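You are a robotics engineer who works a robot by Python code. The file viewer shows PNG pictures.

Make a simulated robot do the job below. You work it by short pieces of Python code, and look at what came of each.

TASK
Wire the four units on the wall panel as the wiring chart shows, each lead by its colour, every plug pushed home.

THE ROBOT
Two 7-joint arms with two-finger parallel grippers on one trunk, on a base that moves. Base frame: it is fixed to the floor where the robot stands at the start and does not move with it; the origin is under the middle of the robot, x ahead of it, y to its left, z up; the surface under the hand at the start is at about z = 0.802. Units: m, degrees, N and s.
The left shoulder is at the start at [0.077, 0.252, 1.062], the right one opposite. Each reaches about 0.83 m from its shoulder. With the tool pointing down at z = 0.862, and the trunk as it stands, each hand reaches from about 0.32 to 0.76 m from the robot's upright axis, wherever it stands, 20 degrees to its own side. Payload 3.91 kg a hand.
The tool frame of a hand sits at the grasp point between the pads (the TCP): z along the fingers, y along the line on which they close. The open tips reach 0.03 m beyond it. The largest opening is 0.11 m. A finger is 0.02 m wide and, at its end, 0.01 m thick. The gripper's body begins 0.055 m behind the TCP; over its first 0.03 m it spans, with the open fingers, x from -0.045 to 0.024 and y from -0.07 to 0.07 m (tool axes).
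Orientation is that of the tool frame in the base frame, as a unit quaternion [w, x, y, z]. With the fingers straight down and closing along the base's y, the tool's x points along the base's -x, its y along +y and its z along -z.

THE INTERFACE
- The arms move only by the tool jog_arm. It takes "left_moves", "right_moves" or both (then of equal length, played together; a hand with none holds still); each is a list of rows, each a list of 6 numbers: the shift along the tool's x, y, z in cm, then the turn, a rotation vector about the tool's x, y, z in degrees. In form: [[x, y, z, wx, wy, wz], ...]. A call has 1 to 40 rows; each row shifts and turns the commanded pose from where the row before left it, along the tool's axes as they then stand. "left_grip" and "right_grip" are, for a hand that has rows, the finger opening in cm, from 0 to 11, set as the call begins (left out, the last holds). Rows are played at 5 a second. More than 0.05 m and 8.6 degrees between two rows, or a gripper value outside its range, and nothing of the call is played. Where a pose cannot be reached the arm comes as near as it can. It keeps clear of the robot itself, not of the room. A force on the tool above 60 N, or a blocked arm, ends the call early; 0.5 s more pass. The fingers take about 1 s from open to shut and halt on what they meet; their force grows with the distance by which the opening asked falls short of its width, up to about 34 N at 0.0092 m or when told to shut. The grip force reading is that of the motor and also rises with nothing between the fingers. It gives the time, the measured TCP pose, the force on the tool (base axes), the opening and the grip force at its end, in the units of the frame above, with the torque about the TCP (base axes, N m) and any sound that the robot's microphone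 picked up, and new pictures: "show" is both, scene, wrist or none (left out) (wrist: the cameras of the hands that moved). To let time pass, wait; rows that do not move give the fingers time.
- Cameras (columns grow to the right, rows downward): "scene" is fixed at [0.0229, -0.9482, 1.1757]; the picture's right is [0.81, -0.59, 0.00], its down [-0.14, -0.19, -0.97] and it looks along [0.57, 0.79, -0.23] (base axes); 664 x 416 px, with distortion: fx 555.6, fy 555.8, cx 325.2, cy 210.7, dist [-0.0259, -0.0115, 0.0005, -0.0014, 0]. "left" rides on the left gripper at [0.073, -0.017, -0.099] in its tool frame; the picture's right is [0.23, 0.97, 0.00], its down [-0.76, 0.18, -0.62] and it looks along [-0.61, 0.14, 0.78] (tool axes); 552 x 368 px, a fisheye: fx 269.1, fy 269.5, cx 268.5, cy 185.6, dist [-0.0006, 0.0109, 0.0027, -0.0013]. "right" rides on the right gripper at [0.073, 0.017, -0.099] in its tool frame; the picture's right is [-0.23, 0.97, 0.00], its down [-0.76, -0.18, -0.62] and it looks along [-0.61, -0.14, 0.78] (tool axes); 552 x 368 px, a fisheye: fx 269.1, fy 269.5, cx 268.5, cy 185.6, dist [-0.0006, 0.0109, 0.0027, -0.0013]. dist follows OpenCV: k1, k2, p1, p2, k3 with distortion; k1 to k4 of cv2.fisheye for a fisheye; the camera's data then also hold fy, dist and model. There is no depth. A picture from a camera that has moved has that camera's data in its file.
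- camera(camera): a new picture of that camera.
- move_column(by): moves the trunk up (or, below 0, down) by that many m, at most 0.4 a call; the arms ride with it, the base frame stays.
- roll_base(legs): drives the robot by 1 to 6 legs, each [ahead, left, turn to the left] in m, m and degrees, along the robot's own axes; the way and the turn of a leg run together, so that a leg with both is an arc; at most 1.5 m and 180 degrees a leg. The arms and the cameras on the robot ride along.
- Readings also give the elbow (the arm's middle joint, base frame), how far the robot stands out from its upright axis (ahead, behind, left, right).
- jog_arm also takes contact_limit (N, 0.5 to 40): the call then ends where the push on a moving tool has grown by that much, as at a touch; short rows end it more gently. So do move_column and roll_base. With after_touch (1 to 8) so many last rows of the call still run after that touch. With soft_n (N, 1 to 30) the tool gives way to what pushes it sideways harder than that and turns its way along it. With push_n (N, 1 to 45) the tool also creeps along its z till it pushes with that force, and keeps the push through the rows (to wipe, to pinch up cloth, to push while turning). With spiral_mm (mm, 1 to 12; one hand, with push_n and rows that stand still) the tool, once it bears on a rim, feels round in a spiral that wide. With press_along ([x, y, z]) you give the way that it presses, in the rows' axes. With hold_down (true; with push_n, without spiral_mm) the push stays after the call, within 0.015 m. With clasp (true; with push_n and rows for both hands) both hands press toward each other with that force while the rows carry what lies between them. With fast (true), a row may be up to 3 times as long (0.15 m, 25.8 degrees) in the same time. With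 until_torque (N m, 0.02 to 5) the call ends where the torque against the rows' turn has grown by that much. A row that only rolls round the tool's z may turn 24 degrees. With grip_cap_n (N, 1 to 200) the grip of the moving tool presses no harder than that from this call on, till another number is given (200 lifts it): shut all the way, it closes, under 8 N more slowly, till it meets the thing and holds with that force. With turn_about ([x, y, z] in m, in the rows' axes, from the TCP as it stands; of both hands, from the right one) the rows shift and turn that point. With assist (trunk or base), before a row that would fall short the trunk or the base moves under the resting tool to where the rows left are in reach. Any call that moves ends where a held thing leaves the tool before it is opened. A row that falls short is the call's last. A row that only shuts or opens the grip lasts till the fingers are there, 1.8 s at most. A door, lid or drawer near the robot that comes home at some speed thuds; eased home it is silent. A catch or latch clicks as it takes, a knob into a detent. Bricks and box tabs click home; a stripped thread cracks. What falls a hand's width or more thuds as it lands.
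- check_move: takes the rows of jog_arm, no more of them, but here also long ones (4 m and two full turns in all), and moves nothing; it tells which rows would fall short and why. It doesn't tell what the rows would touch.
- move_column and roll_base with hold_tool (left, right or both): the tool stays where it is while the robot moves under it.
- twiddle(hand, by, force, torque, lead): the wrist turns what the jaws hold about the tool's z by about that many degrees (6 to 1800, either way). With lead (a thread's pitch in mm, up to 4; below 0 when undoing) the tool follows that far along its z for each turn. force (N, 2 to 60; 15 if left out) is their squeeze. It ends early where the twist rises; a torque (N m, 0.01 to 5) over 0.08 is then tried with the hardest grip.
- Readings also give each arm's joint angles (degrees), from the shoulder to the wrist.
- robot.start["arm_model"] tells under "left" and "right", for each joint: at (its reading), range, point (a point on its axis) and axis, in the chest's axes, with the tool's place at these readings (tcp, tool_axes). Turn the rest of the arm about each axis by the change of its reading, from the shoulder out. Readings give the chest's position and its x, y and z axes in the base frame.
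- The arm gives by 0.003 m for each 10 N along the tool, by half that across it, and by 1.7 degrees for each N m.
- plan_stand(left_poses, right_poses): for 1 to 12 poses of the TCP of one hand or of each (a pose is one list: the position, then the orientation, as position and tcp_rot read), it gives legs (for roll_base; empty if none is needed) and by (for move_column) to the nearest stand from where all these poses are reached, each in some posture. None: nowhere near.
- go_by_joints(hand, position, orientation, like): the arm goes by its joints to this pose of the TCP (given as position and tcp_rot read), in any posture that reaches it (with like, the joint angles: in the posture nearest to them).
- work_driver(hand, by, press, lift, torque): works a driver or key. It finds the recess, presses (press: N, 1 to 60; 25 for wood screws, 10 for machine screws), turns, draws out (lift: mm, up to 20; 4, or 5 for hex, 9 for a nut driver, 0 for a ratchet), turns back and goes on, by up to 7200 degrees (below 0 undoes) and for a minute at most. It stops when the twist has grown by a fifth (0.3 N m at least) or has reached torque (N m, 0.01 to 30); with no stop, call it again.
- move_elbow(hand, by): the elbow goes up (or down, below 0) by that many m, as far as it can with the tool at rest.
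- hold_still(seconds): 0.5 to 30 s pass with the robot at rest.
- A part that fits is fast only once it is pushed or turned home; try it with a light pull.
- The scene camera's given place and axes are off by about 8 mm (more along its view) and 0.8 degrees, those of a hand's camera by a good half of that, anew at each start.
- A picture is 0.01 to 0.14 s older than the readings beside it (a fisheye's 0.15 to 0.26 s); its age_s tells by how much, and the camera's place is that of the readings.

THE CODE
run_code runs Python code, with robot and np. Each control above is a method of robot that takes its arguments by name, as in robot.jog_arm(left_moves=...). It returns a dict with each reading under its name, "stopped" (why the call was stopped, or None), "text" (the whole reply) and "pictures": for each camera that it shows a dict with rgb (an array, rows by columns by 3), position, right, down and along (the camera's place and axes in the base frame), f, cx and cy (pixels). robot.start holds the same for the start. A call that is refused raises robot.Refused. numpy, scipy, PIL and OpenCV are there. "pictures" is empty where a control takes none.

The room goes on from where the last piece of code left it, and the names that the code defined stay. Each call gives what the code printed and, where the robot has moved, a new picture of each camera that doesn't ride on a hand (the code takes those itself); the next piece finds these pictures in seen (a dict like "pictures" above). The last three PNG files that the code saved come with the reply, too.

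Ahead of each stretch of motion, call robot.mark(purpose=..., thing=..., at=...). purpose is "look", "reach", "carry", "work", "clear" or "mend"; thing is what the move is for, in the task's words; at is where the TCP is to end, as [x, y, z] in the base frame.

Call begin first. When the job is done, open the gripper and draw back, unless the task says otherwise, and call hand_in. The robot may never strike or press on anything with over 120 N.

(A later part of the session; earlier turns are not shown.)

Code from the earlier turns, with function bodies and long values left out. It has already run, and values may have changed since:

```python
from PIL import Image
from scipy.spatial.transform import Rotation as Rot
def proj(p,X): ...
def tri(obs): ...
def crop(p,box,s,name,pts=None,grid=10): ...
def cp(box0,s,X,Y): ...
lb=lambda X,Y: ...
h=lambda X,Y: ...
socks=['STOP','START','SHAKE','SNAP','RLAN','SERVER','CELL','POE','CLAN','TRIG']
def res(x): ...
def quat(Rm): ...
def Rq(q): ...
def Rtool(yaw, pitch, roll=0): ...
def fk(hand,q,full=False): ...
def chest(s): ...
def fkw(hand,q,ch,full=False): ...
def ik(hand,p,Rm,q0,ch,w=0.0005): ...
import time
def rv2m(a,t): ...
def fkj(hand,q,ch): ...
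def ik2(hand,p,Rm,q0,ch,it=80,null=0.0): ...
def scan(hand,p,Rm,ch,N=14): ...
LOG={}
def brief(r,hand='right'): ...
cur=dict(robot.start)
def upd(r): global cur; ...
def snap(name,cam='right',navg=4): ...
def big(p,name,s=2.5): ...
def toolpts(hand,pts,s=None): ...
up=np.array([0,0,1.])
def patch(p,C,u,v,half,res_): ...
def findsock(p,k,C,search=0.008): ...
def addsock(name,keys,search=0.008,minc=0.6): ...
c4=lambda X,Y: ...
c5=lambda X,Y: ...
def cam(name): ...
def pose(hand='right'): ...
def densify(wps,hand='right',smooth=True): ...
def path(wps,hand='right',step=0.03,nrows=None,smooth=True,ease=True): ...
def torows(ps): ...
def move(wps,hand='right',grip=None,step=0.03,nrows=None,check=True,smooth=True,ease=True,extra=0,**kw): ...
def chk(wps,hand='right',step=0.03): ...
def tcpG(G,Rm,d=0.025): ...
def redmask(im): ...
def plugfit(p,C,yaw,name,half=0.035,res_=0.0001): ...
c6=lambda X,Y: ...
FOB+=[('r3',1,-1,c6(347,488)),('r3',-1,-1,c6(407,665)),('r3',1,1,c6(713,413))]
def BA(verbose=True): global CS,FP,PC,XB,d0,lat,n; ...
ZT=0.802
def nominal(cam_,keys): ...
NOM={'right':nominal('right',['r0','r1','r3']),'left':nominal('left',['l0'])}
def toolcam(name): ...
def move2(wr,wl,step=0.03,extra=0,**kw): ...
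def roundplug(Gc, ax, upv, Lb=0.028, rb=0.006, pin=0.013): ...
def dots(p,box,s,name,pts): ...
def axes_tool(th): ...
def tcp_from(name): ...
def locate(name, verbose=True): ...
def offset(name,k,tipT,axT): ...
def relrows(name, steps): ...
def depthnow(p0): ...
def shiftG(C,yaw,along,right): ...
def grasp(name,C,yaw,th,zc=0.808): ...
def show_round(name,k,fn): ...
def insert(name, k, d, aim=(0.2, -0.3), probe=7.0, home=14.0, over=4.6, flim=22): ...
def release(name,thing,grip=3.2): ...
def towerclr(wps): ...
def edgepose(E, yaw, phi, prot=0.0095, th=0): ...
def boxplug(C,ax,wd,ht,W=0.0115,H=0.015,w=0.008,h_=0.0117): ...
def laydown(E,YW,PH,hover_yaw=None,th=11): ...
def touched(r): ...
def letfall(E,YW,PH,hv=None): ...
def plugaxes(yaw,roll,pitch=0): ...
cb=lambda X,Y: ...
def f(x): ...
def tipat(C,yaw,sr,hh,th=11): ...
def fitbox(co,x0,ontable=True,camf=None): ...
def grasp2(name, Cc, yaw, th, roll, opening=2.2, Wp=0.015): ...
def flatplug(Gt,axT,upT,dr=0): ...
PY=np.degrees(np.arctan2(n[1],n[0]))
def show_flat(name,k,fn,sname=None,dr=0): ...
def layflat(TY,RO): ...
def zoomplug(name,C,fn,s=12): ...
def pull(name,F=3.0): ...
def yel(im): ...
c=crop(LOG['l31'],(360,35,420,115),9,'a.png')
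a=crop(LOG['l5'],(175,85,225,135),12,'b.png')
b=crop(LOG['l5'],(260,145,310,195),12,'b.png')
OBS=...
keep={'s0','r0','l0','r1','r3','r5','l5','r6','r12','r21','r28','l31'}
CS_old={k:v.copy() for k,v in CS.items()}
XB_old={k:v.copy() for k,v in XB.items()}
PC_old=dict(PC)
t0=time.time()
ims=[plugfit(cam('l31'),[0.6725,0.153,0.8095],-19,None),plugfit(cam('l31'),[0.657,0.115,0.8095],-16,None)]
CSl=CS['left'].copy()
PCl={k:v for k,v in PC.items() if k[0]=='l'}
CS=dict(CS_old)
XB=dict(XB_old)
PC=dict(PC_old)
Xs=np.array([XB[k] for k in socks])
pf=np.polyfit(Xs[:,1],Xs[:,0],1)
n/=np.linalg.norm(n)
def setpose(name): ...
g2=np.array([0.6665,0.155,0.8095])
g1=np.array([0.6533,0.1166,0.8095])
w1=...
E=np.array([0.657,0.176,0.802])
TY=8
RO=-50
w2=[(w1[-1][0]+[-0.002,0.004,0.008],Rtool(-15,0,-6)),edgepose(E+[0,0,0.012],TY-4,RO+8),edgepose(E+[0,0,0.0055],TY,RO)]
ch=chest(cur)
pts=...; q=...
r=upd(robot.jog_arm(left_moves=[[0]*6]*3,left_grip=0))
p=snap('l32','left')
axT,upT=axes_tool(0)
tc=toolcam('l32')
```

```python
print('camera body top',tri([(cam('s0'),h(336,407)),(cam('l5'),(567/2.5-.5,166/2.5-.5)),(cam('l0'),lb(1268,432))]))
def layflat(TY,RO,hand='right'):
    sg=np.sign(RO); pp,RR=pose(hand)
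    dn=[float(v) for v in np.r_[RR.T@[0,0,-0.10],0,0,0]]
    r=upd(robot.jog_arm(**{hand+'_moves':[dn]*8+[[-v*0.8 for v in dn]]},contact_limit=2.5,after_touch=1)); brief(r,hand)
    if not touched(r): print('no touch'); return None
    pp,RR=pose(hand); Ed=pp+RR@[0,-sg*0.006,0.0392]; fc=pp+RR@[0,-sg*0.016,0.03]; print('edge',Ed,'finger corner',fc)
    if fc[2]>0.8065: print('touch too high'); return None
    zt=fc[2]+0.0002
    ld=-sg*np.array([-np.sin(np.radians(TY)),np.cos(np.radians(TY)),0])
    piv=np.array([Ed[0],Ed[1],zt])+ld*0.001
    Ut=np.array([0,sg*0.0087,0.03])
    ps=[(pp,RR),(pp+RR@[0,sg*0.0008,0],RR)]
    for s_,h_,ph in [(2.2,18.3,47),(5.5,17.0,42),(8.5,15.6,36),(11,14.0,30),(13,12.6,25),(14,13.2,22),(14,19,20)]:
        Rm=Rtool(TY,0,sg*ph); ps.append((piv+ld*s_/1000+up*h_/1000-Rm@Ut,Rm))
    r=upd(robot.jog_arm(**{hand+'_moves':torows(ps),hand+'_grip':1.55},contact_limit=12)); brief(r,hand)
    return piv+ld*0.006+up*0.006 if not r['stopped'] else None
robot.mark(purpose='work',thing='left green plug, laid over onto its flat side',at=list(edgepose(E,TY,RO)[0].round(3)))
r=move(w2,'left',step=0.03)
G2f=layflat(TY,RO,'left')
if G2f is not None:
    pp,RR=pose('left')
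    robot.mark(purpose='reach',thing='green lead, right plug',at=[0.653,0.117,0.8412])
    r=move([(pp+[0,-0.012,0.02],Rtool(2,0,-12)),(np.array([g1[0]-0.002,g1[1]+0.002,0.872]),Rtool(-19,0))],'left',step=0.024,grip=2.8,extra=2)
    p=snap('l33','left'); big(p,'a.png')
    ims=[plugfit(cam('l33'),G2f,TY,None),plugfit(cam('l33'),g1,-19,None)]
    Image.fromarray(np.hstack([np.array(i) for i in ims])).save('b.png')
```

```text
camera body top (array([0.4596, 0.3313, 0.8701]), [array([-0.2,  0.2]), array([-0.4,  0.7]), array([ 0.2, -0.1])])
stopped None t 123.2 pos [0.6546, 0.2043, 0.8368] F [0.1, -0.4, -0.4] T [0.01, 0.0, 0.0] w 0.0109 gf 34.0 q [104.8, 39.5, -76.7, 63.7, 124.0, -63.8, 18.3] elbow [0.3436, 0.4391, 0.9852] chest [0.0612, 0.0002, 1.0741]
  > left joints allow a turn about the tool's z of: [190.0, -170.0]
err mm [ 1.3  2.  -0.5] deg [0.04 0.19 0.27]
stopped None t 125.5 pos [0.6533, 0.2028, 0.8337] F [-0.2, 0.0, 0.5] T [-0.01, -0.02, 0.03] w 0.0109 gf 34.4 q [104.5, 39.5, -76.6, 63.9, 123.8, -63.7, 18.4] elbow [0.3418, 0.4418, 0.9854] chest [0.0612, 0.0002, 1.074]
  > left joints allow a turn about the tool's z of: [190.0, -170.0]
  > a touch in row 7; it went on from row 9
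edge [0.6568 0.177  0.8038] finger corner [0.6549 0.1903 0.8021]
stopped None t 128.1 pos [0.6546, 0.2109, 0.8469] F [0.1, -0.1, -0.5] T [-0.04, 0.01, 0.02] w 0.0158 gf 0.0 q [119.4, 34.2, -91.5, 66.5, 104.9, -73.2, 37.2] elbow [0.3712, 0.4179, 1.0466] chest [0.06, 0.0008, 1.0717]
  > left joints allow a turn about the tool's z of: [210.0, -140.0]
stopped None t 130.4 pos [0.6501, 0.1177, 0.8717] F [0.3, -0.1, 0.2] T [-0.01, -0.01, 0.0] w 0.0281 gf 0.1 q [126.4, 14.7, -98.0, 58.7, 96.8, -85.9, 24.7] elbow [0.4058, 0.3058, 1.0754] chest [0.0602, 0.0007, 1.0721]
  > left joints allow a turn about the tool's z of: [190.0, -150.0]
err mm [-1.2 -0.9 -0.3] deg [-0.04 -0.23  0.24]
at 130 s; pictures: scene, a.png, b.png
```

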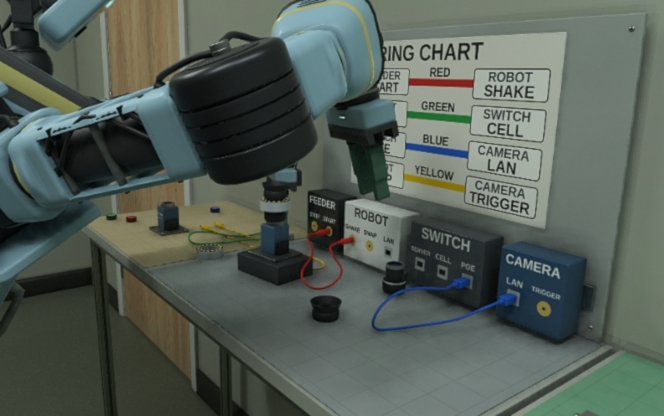

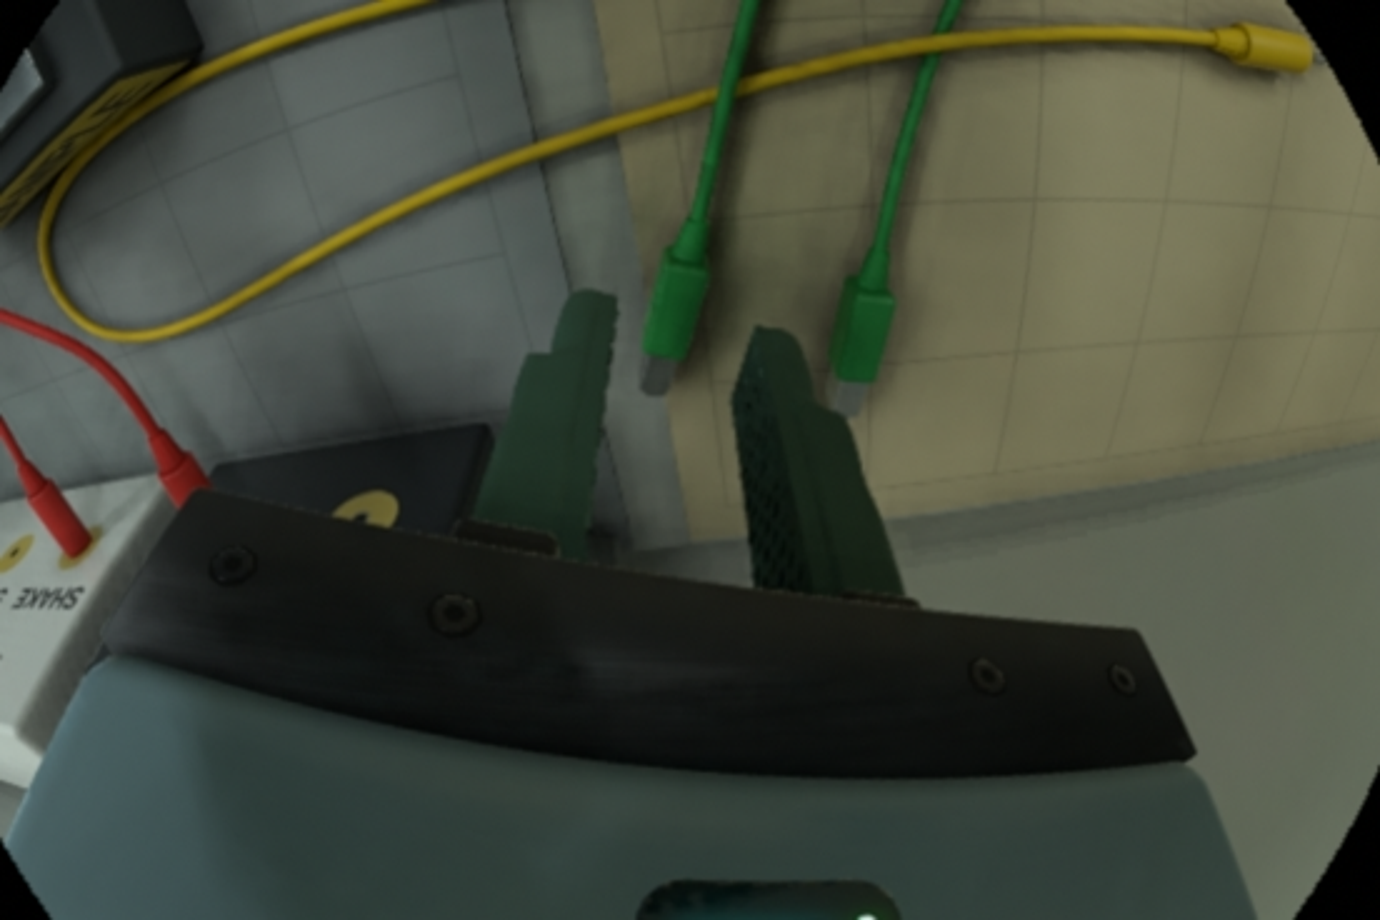

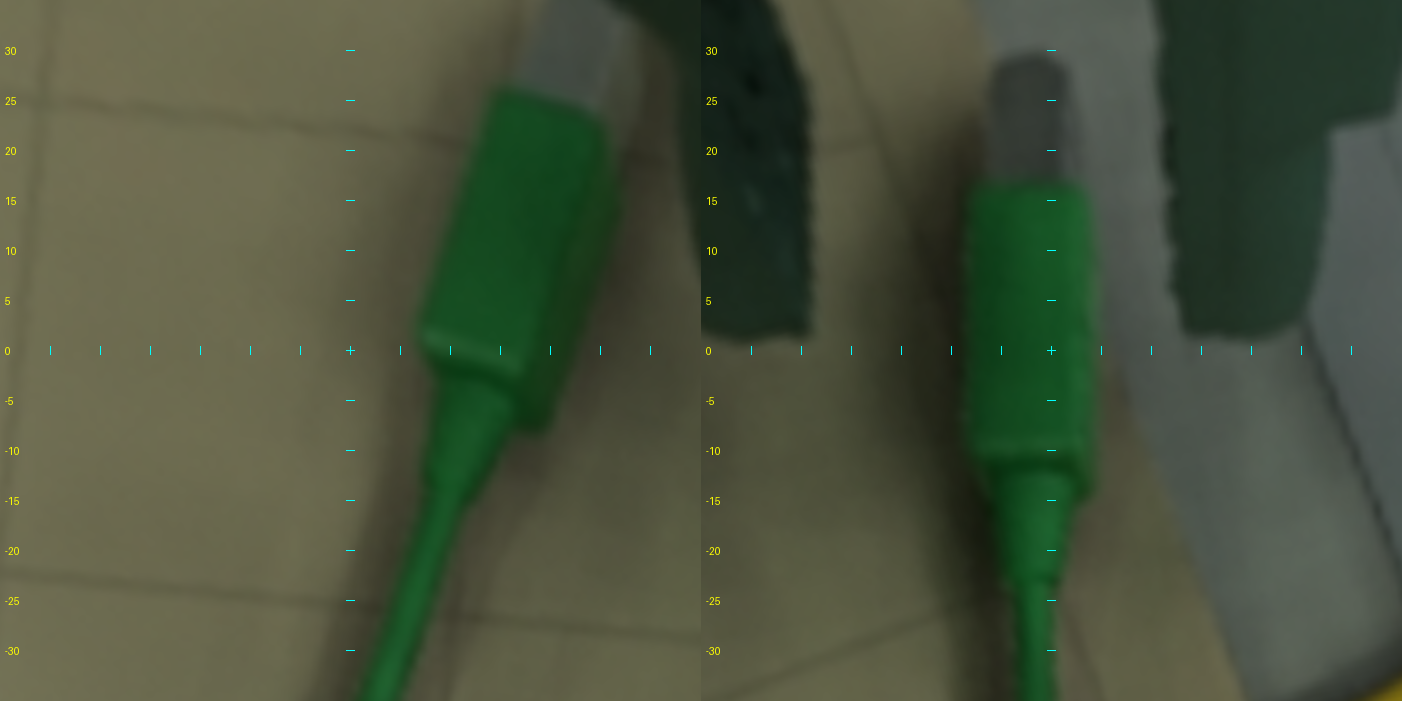

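```python
g1=shiftG(g1,-19,-0.3,-1.2)
setpose('l33')
r=move([(np.array([g1[0],g1[1],0.8412]),Rtool(-19,0))],'left',step=0.016)
r=upd(robot.jog_arm(left_moves=[[0]*6]*3,left_grip=0)); brief(r,'left')
if 0.009<r['left_gripper_width']<0.0125:
    E=np.array([0.52,0.14,0.802]); TY=-20; RO=-50
    pp,RR=pose('left')
    w2=[(pp+[-0.012,0.002,0.018],Rtool(-19,0,-3)),edgepose([0.57,0.135,0.825],TY,-30),edgepose(E+[0,0,0.0055],TY,RO)]
    chk(w2,'left')
    robot.mark(purpose='carry',thing='right green plug, off the yellow lead and onto its flat side',at=list(edgepose(E,TY,RO)[0].round(3)))
    r=move(w2,'left',step=0.024,extra=1)
    p=snap('l34','left'); big(p,'a.png'); snap('s34','scene'); crop(LOG['s34'],(140,170,300,290),8,'b.png')
```

```text
stopped None t 131.5 pos [0.6537, 0.1174, 0.8416] F [-0.3, -0.6, -0.8] T [0.0, -0.01, 0.0] w 0.0281 gf 0.0 q [123.3, 13.8, -98.2, 56.9, 95.0, -83.7, 23.5] elbow [0.4078, 0.2993, 1.0628] chest [0.0602, 0.0004, 1.0721]
  > left joints allow a turn about the tool's z of: [190.0, -150.0]
err mm [ 0.3 -0.4  0.4] deg [ 0.08 -0.24 -0.34]
stopped None t 132.7 pos [0.6539, 0.1174, 0.8421] F [0.5, -0.5, 1.3] T [-0.01, -0.01, 0.02] w 0.0108 gf 34.0 q [123.4, 13.3, -98.2, 56.1, 95.2, -84.3, 23.1] elbow [0.4065, 0.3002, 1.0629] chest [0.0602, 0.0005, 1.0721]
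  > left joints allow a turn about the tool's z of: [190.0, -150.0]
every row is in reach
stopped None t 135.4 pos [0.5274, 0.1646, 0.836] F [0.0, -0.4, 0.3] T [-0.01, -0.01, 0.02] w 0.0108 gf 33.5 q [103.6, 45.4, -79.4, 84.5, 126.8, -73.1, 9.1] elbow [0.3207, 0.4672, 0.9852] chest [0.061, -0.0002, 1.0745]
  > left joints allow a turn about the tool's z of: [190.0, -180.0]
err mm [-1.7 -0.4 -1.3] deg [-0.2   0.11  0.27]
at 135 s; pictures: scene, a.png, b.png
```

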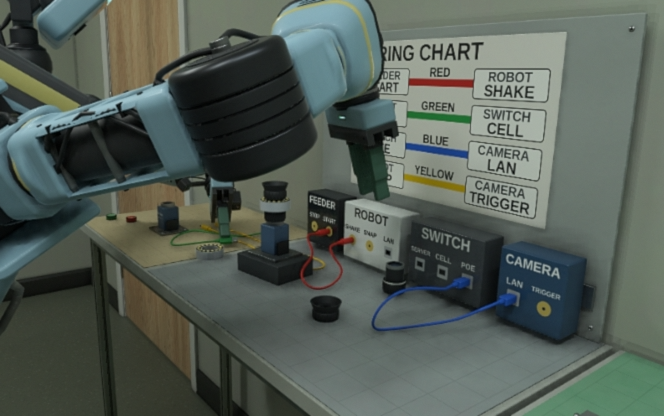

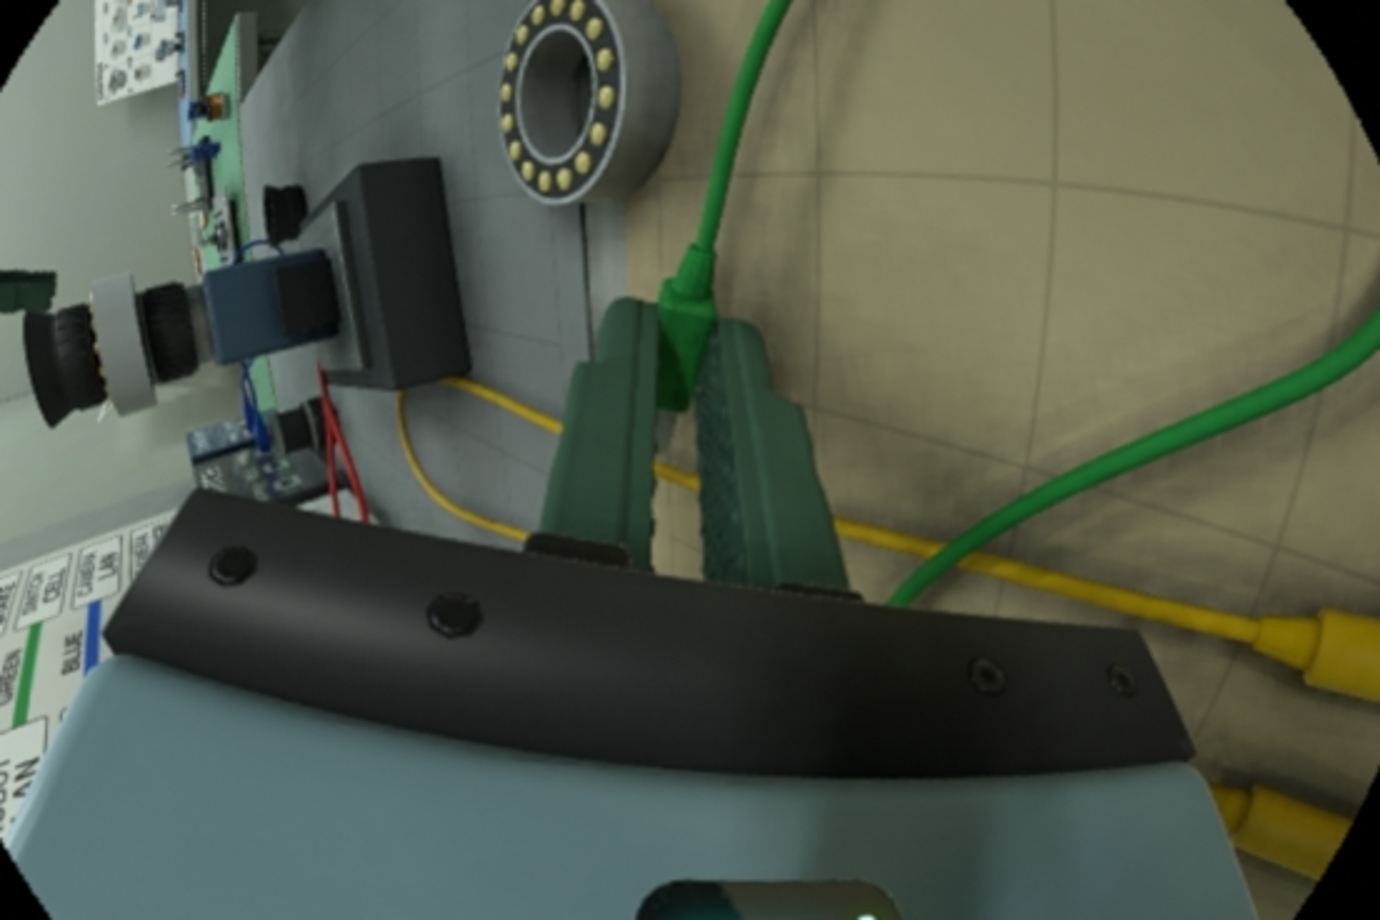

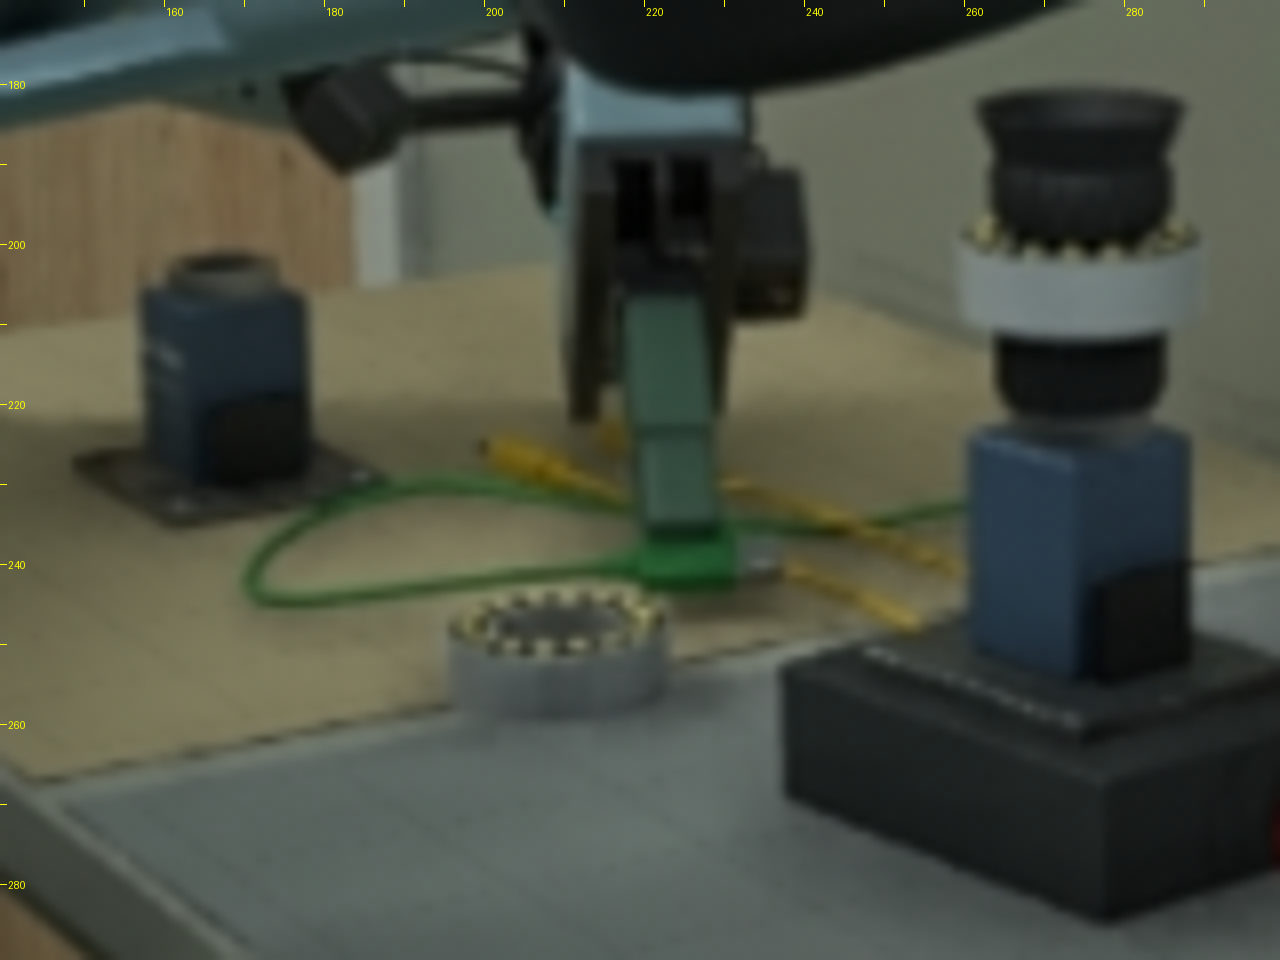

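```python
G1f=layflat(TY,RO,'left')
if G1f is not None:
    pp,RR=pose('left')
    robot.mark(purpose='clear',thing='right green plug',at=[0.53,0.175,0.885])
    r=move([(pp+[0.005,0.005,0.035],Rtool(TY,0,-10))],'left',step=0.02,grip=2.8,extra=2)
p=snap('l35','left'); big(p,'a.png'); snap('s35','scene'); crop(LOG['s35'],(160,200,280,265),10,'b.png'); plugfit(cam('l35'),G1f,TY,'c.png')
```

```text
stopped None t 137.8 pos [0.5283, 0.1645, 0.8344] F [-0.4, 0.2, 0.2] T [0.0, -0.03, 0.05] w 0.0108 gf 34.0 q [103.2, 45.3, -79.3, 84.4, 126.5, -73.1, 9.0] elbow [0.3199, 0.4705, 0.9876] chest [0.0611, -0.0003, 1.0745]
  > left joints allow a turn about the tool's z of: [190.0, -180.0]
  > a touch in row 7; it went on from row 9
edge [0.5194 0.1399 0.8046] finger corner [0.524  0.1526 0.8029]
stopped None t 140.0 pos [0.5309, 0.1717, 0.8468] F [-1.7, 0.3, 0.0] T [-0.02, -0.02, 0.03] w 0.0157 gf 0.1 q [117.0, 42.8, -89.3, 94.6, 103.5, -77.1, 29.3] elbow [0.3401, 0.4569, 1.0422] chest [0.0609, -0.0005, 1.0747]
  > left joints allow a turn about the tool's z of: [200.0, -160.0]
stopped None t 141.5 pos [0.5356, 0.176, 0.8824] F [-0.8, -0.3, -0.4] T [0.01, 0.01, -0.01] w 0.0278 gf 0.1 q [123.1, 40.6, -90.4, 96.4, 99.0, -84.0, 35.3] elbow [0.3489, 0.4461, 1.0664] chest [0.061, -0.0003, 1.0747]
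  > left joints allow a turn about the tool's z of: [200.0, -140.0]
err mm [-0.3 -0.7  0.6] deg [-0.4  -0.19 -0.09]
at 142 s; pictures: scene, a.png, b.png, c.png
```

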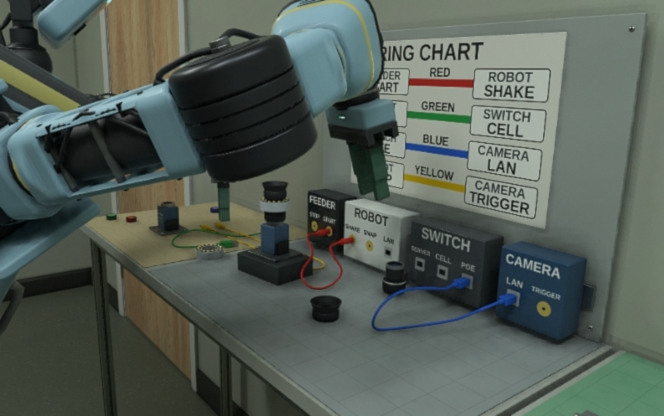

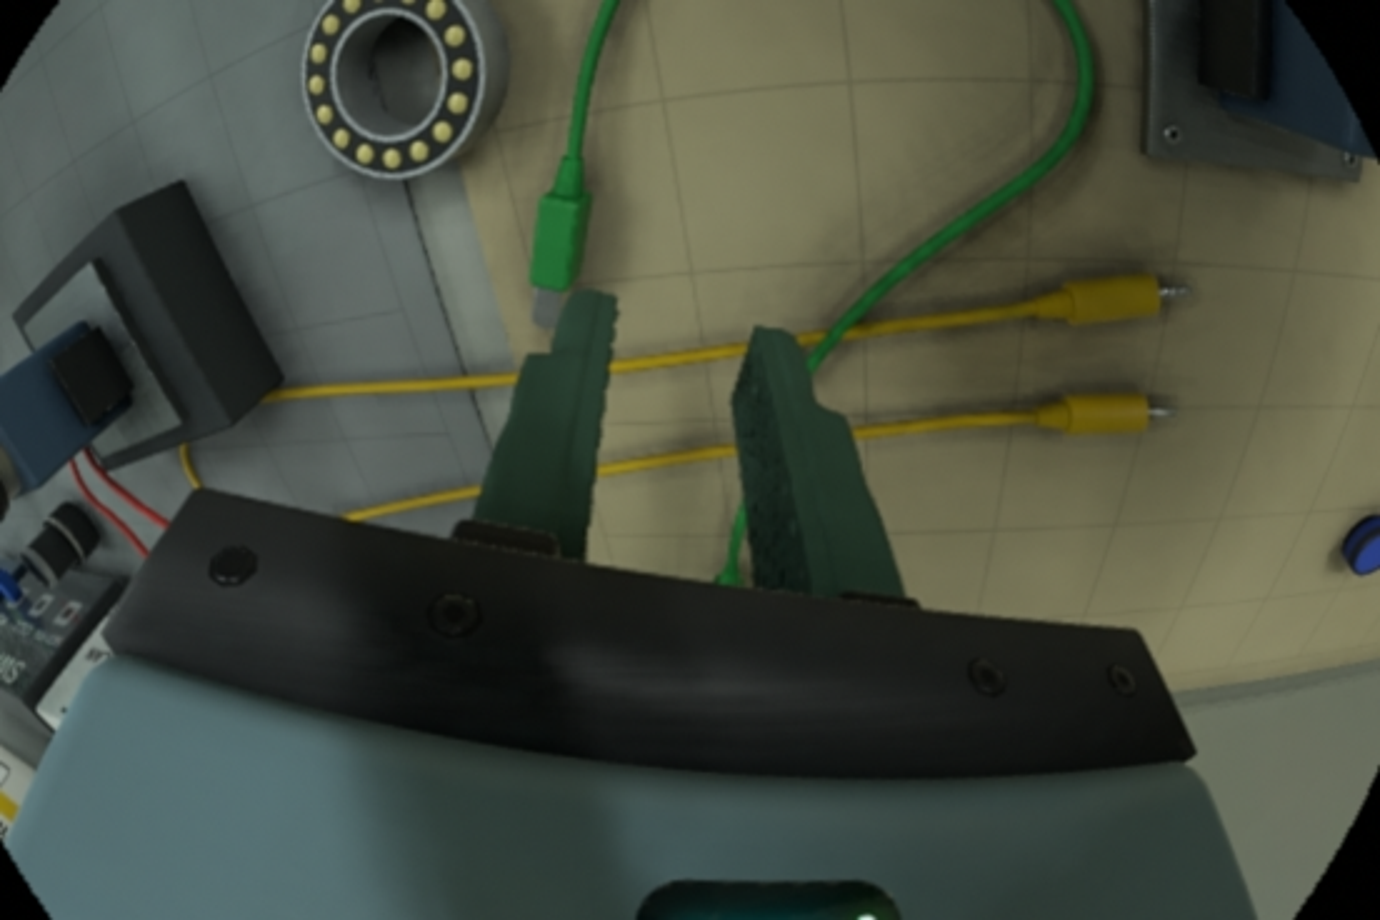

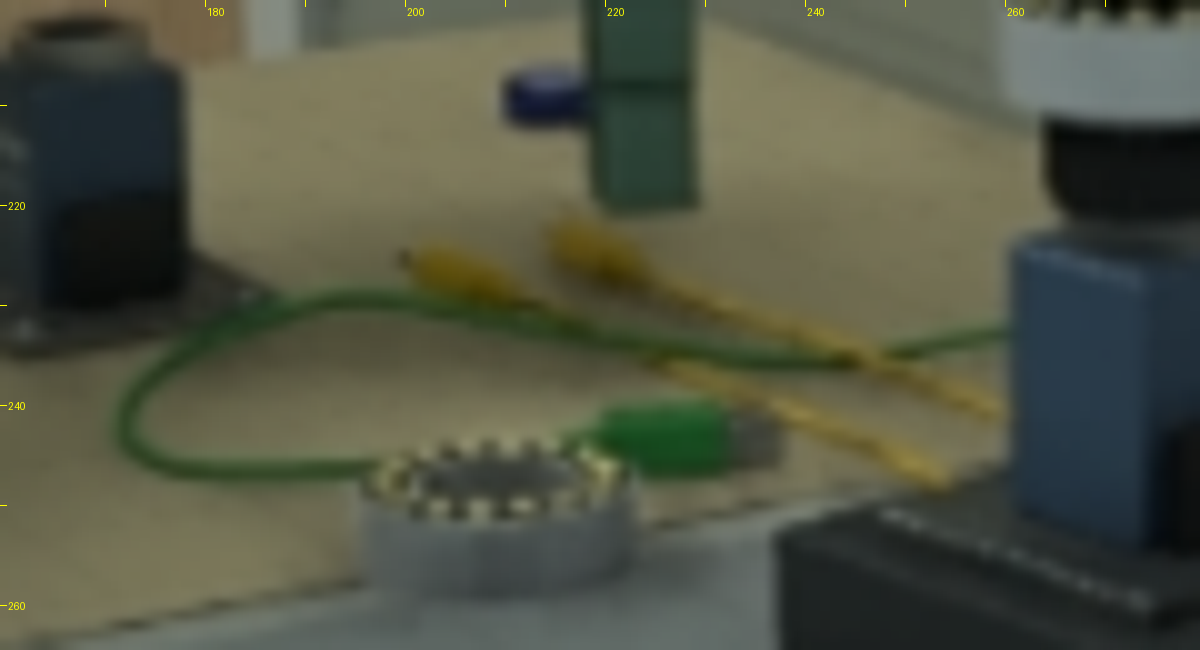

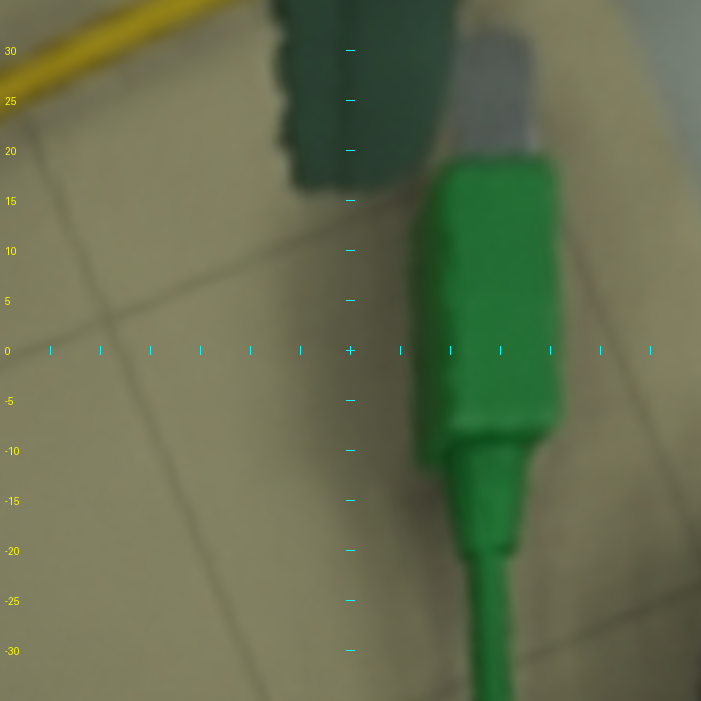

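```python
def holdpose(C,yaw,roll,th,a,d):
    # TCP pose of a hand whose finger centre is a ahead of the plug centre C, and d from the TCP to the plug axis
    Rm=Rtool(yaw,th,roll); ax=np.array([np.cos(np.radians(yaw)),np.sin(np.radians(yaw)),0])
    return (np.array(C)+ax*a-Rm[:,2]*d,Rm)
H=np.array([0.50,0.0,1.02])
for thL in (-10,0):
    Lp=holdpose(H,0,-45,thL,0.015,0.028); Rp=holdpose(H,0,45,10,-0.009,0.026)
    pl_=path([(np.array([0.53,0.1,1.05]),Rtool(0,thL,-30)),Lp],'left',nrows=14); pr_=path([(Rp[0]-Rp[1][:,2]*0.06,Rp[1])],'right',nrows=14)
    pl_+=[Lp]*6; pr_+=[(Rp[0]-Rp[1][:,2]*(0.05-0.01*i),Rp[1]) for i in range(6)]
    print(thL,robot.check_move(left_moves=torows(pl_),right_moves=torows(pr_))['text'])
ims=[plugfit(cam('l35'),[0.578,0.296,0.808],98,None),plugfit(cam('l35'),[0.537,0.289,0.808],98,None)]
Image.fromarray(np.hstack([np.array(i) for i in ims])).save('a.png')
ch0=chest(cur); b0=np.array(cur['robot x, y, heading']); print(b0,cur['stands out'])
def chest_at(bx,by,hd):
    Rz=Rot.from_euler('z',hd,degrees=True).as_matrix(); return (np.array([bx,by,0])+Rz@ch0[0],Rz@ch0[1])
for stand in [(0.10,0.10,10),(0.10,0.08,15),(0.12,0.12,8)]:
    c=chest_at(*stand); print(stand)
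    for nm,hd,ps,q0 in [('y2','right',tcpG([0.578,0.296,0.808],Rtool(98,11)),[140,0,-110,70,80,-75,-20]),('SNAP','right',tcpG(XB['SNAP']-n*0.013,Rtool(PY,11,8)),[135,50,-110,90,90,-75,50]),('TRIG','right',tcpG(XB['TRIG']-n*0.013,Rtool(PY,11)),[130,60,-105,50,100,-75,0]),
        ('g1','left',holdpose([0.52,0.135,0.8095],-19,0,-10,0.015,0.028),[125,30,-95,90,95,-85,30]),('g2','left',holdpose([0.66,0.167,0.8095],-7,0,0,0.015,0.028),[125,20,-95,60,95,-85,30]),
        ('HL','left',holdpose([0.56,0.13,0.92],0,-45,-10,0.015,0.028),[110,40,-80,80,120,-70,10]),('HR','right',holdpose([0.56,0.13,0.92],0,45,10,-0.009,0.026),[125,40,-105,100,130,-60,20])]:
        q,ep,er,pts=ik2(hd,*ps,q0,c); print('  ',nm,q.round(0),round(ep),'elbow',pts[3].round(2),'wrist',pts[5].round(2))
```

```text
-10 every row is in reach
0 every row is in reach
[ 0.0008 -0.0008  0.    ] [0.6, 0.311, 0.513, 0.614]
(0.1, 0.1, 10)
   y2 [ 124.   -0. -100.   78.   96.  -70.  -11.] 0 elbow [ 0.54 -0.05  1.07] wrist [0.58 0.26 1.02]
   SNAP [ 137.   67. -109.  109.   91.  -70.   50.] 0 elbow [ 0.42 -0.4   1.09] wrist [ 0.64 -0.18  1.06]
   TRIG [ 134.   80. -106.   60.   96.  -77.  -14.] 0 elbow [ 0.36 -0.44  1.07] wrist [ 0.65 -0.53  1.06]
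   g1 [122.   3. -97.  88.  99. -89.  56.] 0 elbow [0.46 0.41 1.06] wrist [0.57 0.12 1.02]
   g2 [122.   0. -97.  63.  93. -84.  46.] 0 elbow [0.47 0.39 1.06] wrist [0.67 0.17 1.03]
   HL [118.  24. -83.  92. 121. -65.  47.] 0 elbow [0.42 0.52 1.04] wrist [0.61 0.28 1.07]
   HR [ 155.   43. -126.  132.   75.  -23.  113.] 0 elbow [ 0.48 -0.3   1.19] wrist [ 0.51 -0.02  1.07]
(0.1, 0.08, 15)
   y2 [ 124.    4. -100.   80.   95.  -69.   -7.] 0 elbow [ 0.56 -0.05  1.07] wrist [0.58 0.26 1.02]
   SNAP [ 139.   73. -110.  114.   89.  -71.   54.] 0 elbow [ 0.44 -0.41  1.09] wrist [ 0.64 -0.18  1.06]
   TRIG [ 138.   90. -106.   68.   92.  -79.  -10.] 0 elbow [ 0.35 -0.46  1.06] wrist [ 0.65 -0.53  1.06]
   g1 [122.  -1. -97.  85.  98. -89.  51.] 0 elbow [0.44 0.4  1.06] wrist [0.57 0.12 1.02]
   g2 [122.  -6. -97.  56.  93. -84.  40.] 0 elbow [0.44 0.37 1.06] wrist [0.67 0.17 1.03]
   HL [118.  19. -83.  87. 123. -68.  42.] 0 elbow [0.4  0.51 1.04] wrist [0.61 0.28 1.07]
   HR [ 155.   47. -125.  135.   69.  -27.  121.] 0 elbow [ 0.51 -0.31  1.18] wrist [ 0.51 -0.02  1.07]
(0.12, 0.12, 8)
   y2 [ 124.    1. -100.   84.   95.  -69.   -7.] 0 elbow [ 0.56 -0.05  1.07] wrist [0.58 0.26 1.02]
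   SNAP [ 137.   68. -109.  111.   90.  -70.   49.] 0 elbow [ 0.42 -0.39  1.09] wrist [ 0.64 -0.18  1.06]
   TRIG [ 134.   80. -106.   59.   97.  -77.  -17.] 0 elbow [ 0.36 -0.43  1.07] wrist [ 0.65 -0.53  1.06]
   g1 [122.   3. -97.  92.  99. -88.  62.] 0 elbow [0.49 0.41 1.06] wrist [0.57 0.12 1.02]
   g2 [123.   3. -97.  71.  93. -83.  53.] 0 elbow [0.49 0.41 1.06] wrist [0.67 0.17 1.03]
   HL [118.  27. -84.  99. 119. -61.  53.] 0 elbow [0.45 0.54 1.05] wrist [0.61 0.28 1.07]
   HR [ 155.   45. -125.  136.   75.  -24.  112.] 0 elbow [ 0.48 -0.31  1.18] wrist [ 0.51 -0.02  1.07]
at 142 s; pictures: scene, a.png
```

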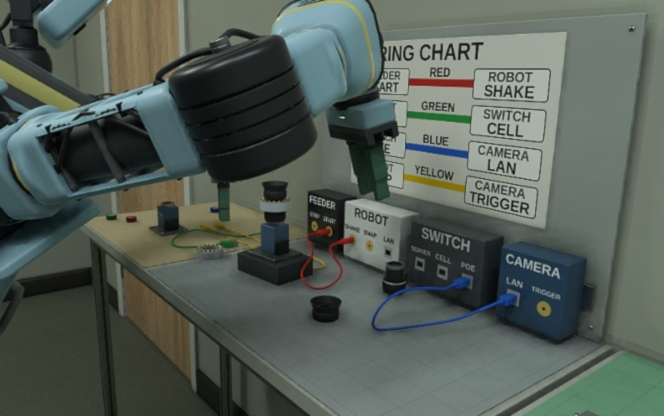

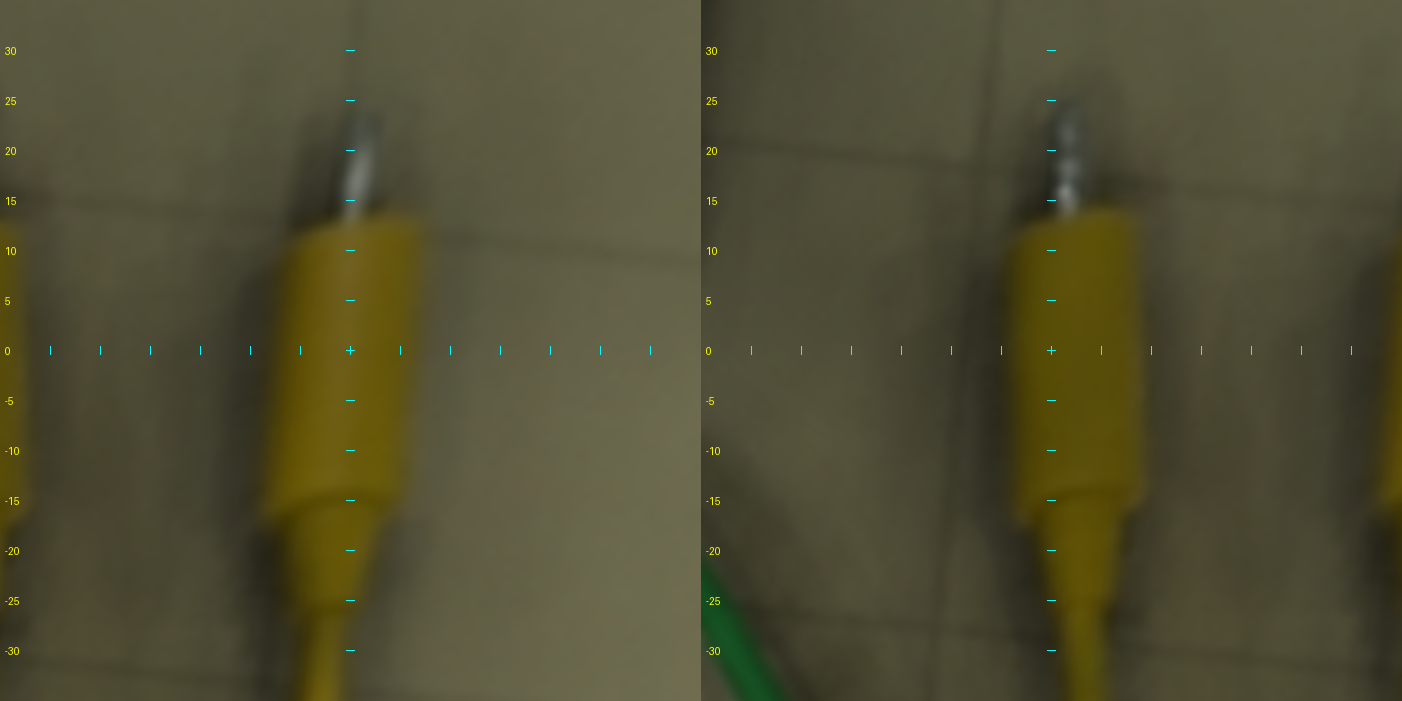

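```python
y2=shiftG([0.578,0.296,0.808],98,-1.8,-0.6); y1=shiftG([0.537,0.289,0.808],98,-1.8,2.7)
hp=holdpose(y2+[0,0,0.035],93.5,0,0,0.0145,0.0243)
wl=[(np.array([0.56,0.245,0.895]),Rtool(35,0)),hp]
chk(wl,'left')
robot.mark(purpose='reach',thing='yellow lead, first plug',at=list((hp[0]-[0,0,0.035]).round(3)))
r=move(wl,'left',step=0.033,extra=2)
p=snap('l36','left'); big(p,'a.png'); plugfit(cam('l36'),y2,93.5,'b.png'); print(tcp_from('l36')[0])
```

```text
every row is in reach
stopped None t 145.6 pos [0.5778, 0.3078, 0.8671] F [0.4, 0.1, -0.1] T [0.02, -0.01, -0.02] w 0.0278 gf 0.2 q [126.0, 47.8, -97.5, 87.4, 92.6, -85.8, 132.7] elbow [0.3232, 0.4783, 1.0803] chest [0.0595, -0.0007, 1.0777]
  > left joints allow a turn about the tool's z of: [300.0, -40.0]
err mm [ 1.  -0.8 -0.2] deg [ 0.32  0.01 -0.1 ]
[0.5768 0.3068 0.8668]
at 146 s; pictures: scene, a.png, b.png
```

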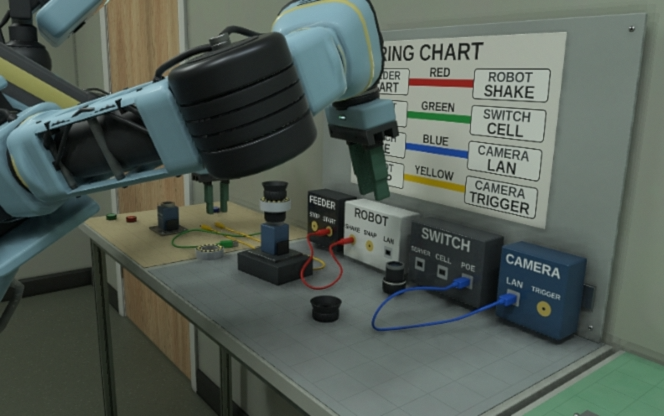

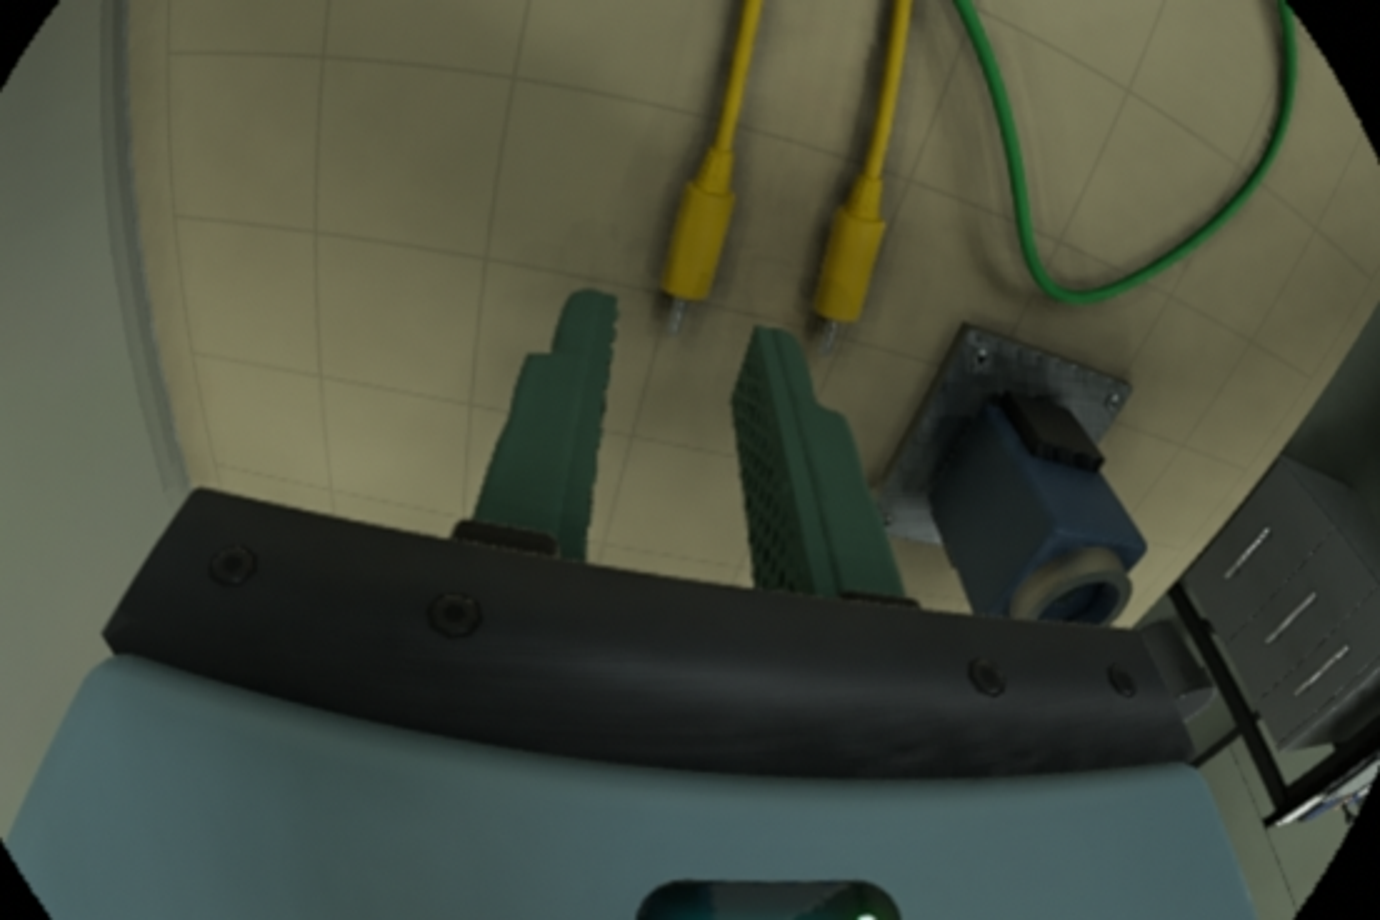

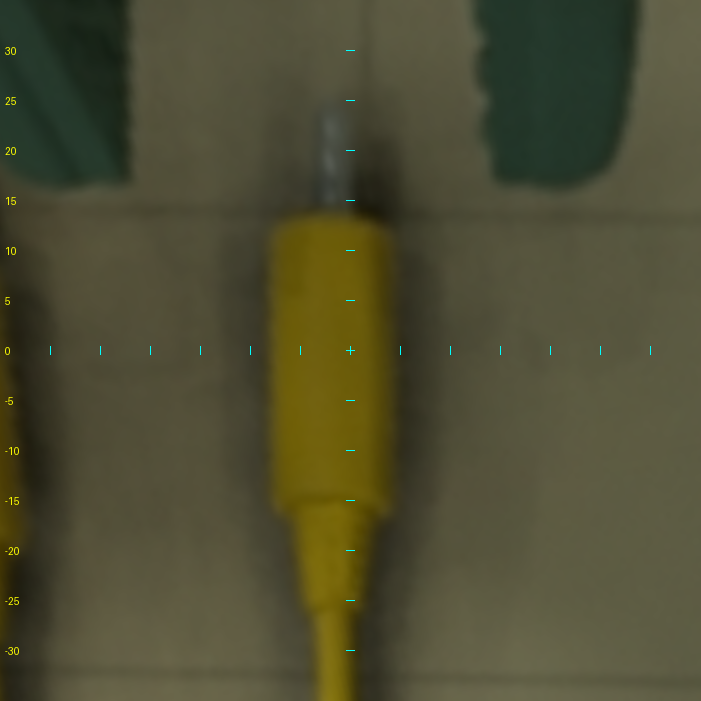

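```python
def graspL(name,Cc,yaw,a,th=0,touch=True,d=None,opening=2.8):
    setpose(name); Rg=Rtool(yaw,th); t=np.radians(th)
    if touch:
        d=0.03-(Cc[2]-ZT-0.0003-0.01*abs(np.sin(t)))/np.cos(t)
        ps=holdpose(np.array(Cc)+[0,0,0.0035],yaw,0,th,a,d)
        r=upd(robot.jog_arm(left_moves=torows(path([ps],'left',step=0.016)),left_grip=opening))
        rows=[[float(v) for v in np.r_[Rg.T@[0,0,-0.11],0,0,0]]]*7+[[0,0,-0.05,0,0,0]]
        r=upd(robot.jog_arm(left_moves=rows,contact_limit=3,after_touch=1)); brief(r,'left')
        p,Rm=pose('left'); low=min((p+Rm@[s*0.01,0,0.03])[2] for s in(-1,1)); print('low corner z',low)
        if not touched(r) or low>ZT+0.003: print('NOT CLOSED'); return None
    else:
        r=move([holdpose(Cc,yaw,0,th,a,d)],'left',step=0.016,grip=opening)
    r=upd(robot.jog_arm(left_moves=[[0]*6]*3,left_grip=0)); brief(r,'left'); return d
y2=shiftG(y2,93.5,-2.5,-1.8); AL=0.0145
DL=graspL('l36',y2,93.7,AL)
p=snap('l37','left'); axL,upL=axes_tool(0); GL=np.array([0,0,DL])-axL*AL
tc=toolcam('l37'); dots(tc,(215,65,325,185),7,'a.png',proj(tc,roundplug(GL,axL,upL,Lb=0.027,pin=0.0135)))
```

```text
stopped None t 149.2 pos [0.5758, 0.3069, 0.8314] F [-0.2, 0.6, -0.2] T [0.02, 0.0, -0.01] w 0.0278 gf 0.0 q [122.1, 47.6, -97.8, 86.9, 90.8, -82.6, 133.1] elbow [0.3237, 0.4795, 1.0636] chest [0.0595, -0.0006, 1.0777]
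  > left joints allow a turn about the tool's z of: [300.0, -40.0]
  > a touch in row 6; it went on from row 8
low corner z 0.8013842535891526
stopped None t 150.6 pos [0.5758, 0.3069, 0.8314] F [0.4, 0.2, 0.4] T [0.02, 0.01, 0.03] w 0.0112 gf 33.7 q [122.1, 47.6, -97.8, 86.9, 90.8, -82.6, 133.1] elbow [0.3237, 0.4795, 1.0636] chest [0.0595, -0.0006, 1.0777]
  > left joints allow a turn about the tool's z of: [300.0, -40.0]
at 151 s; pictures: scene, a.png
```

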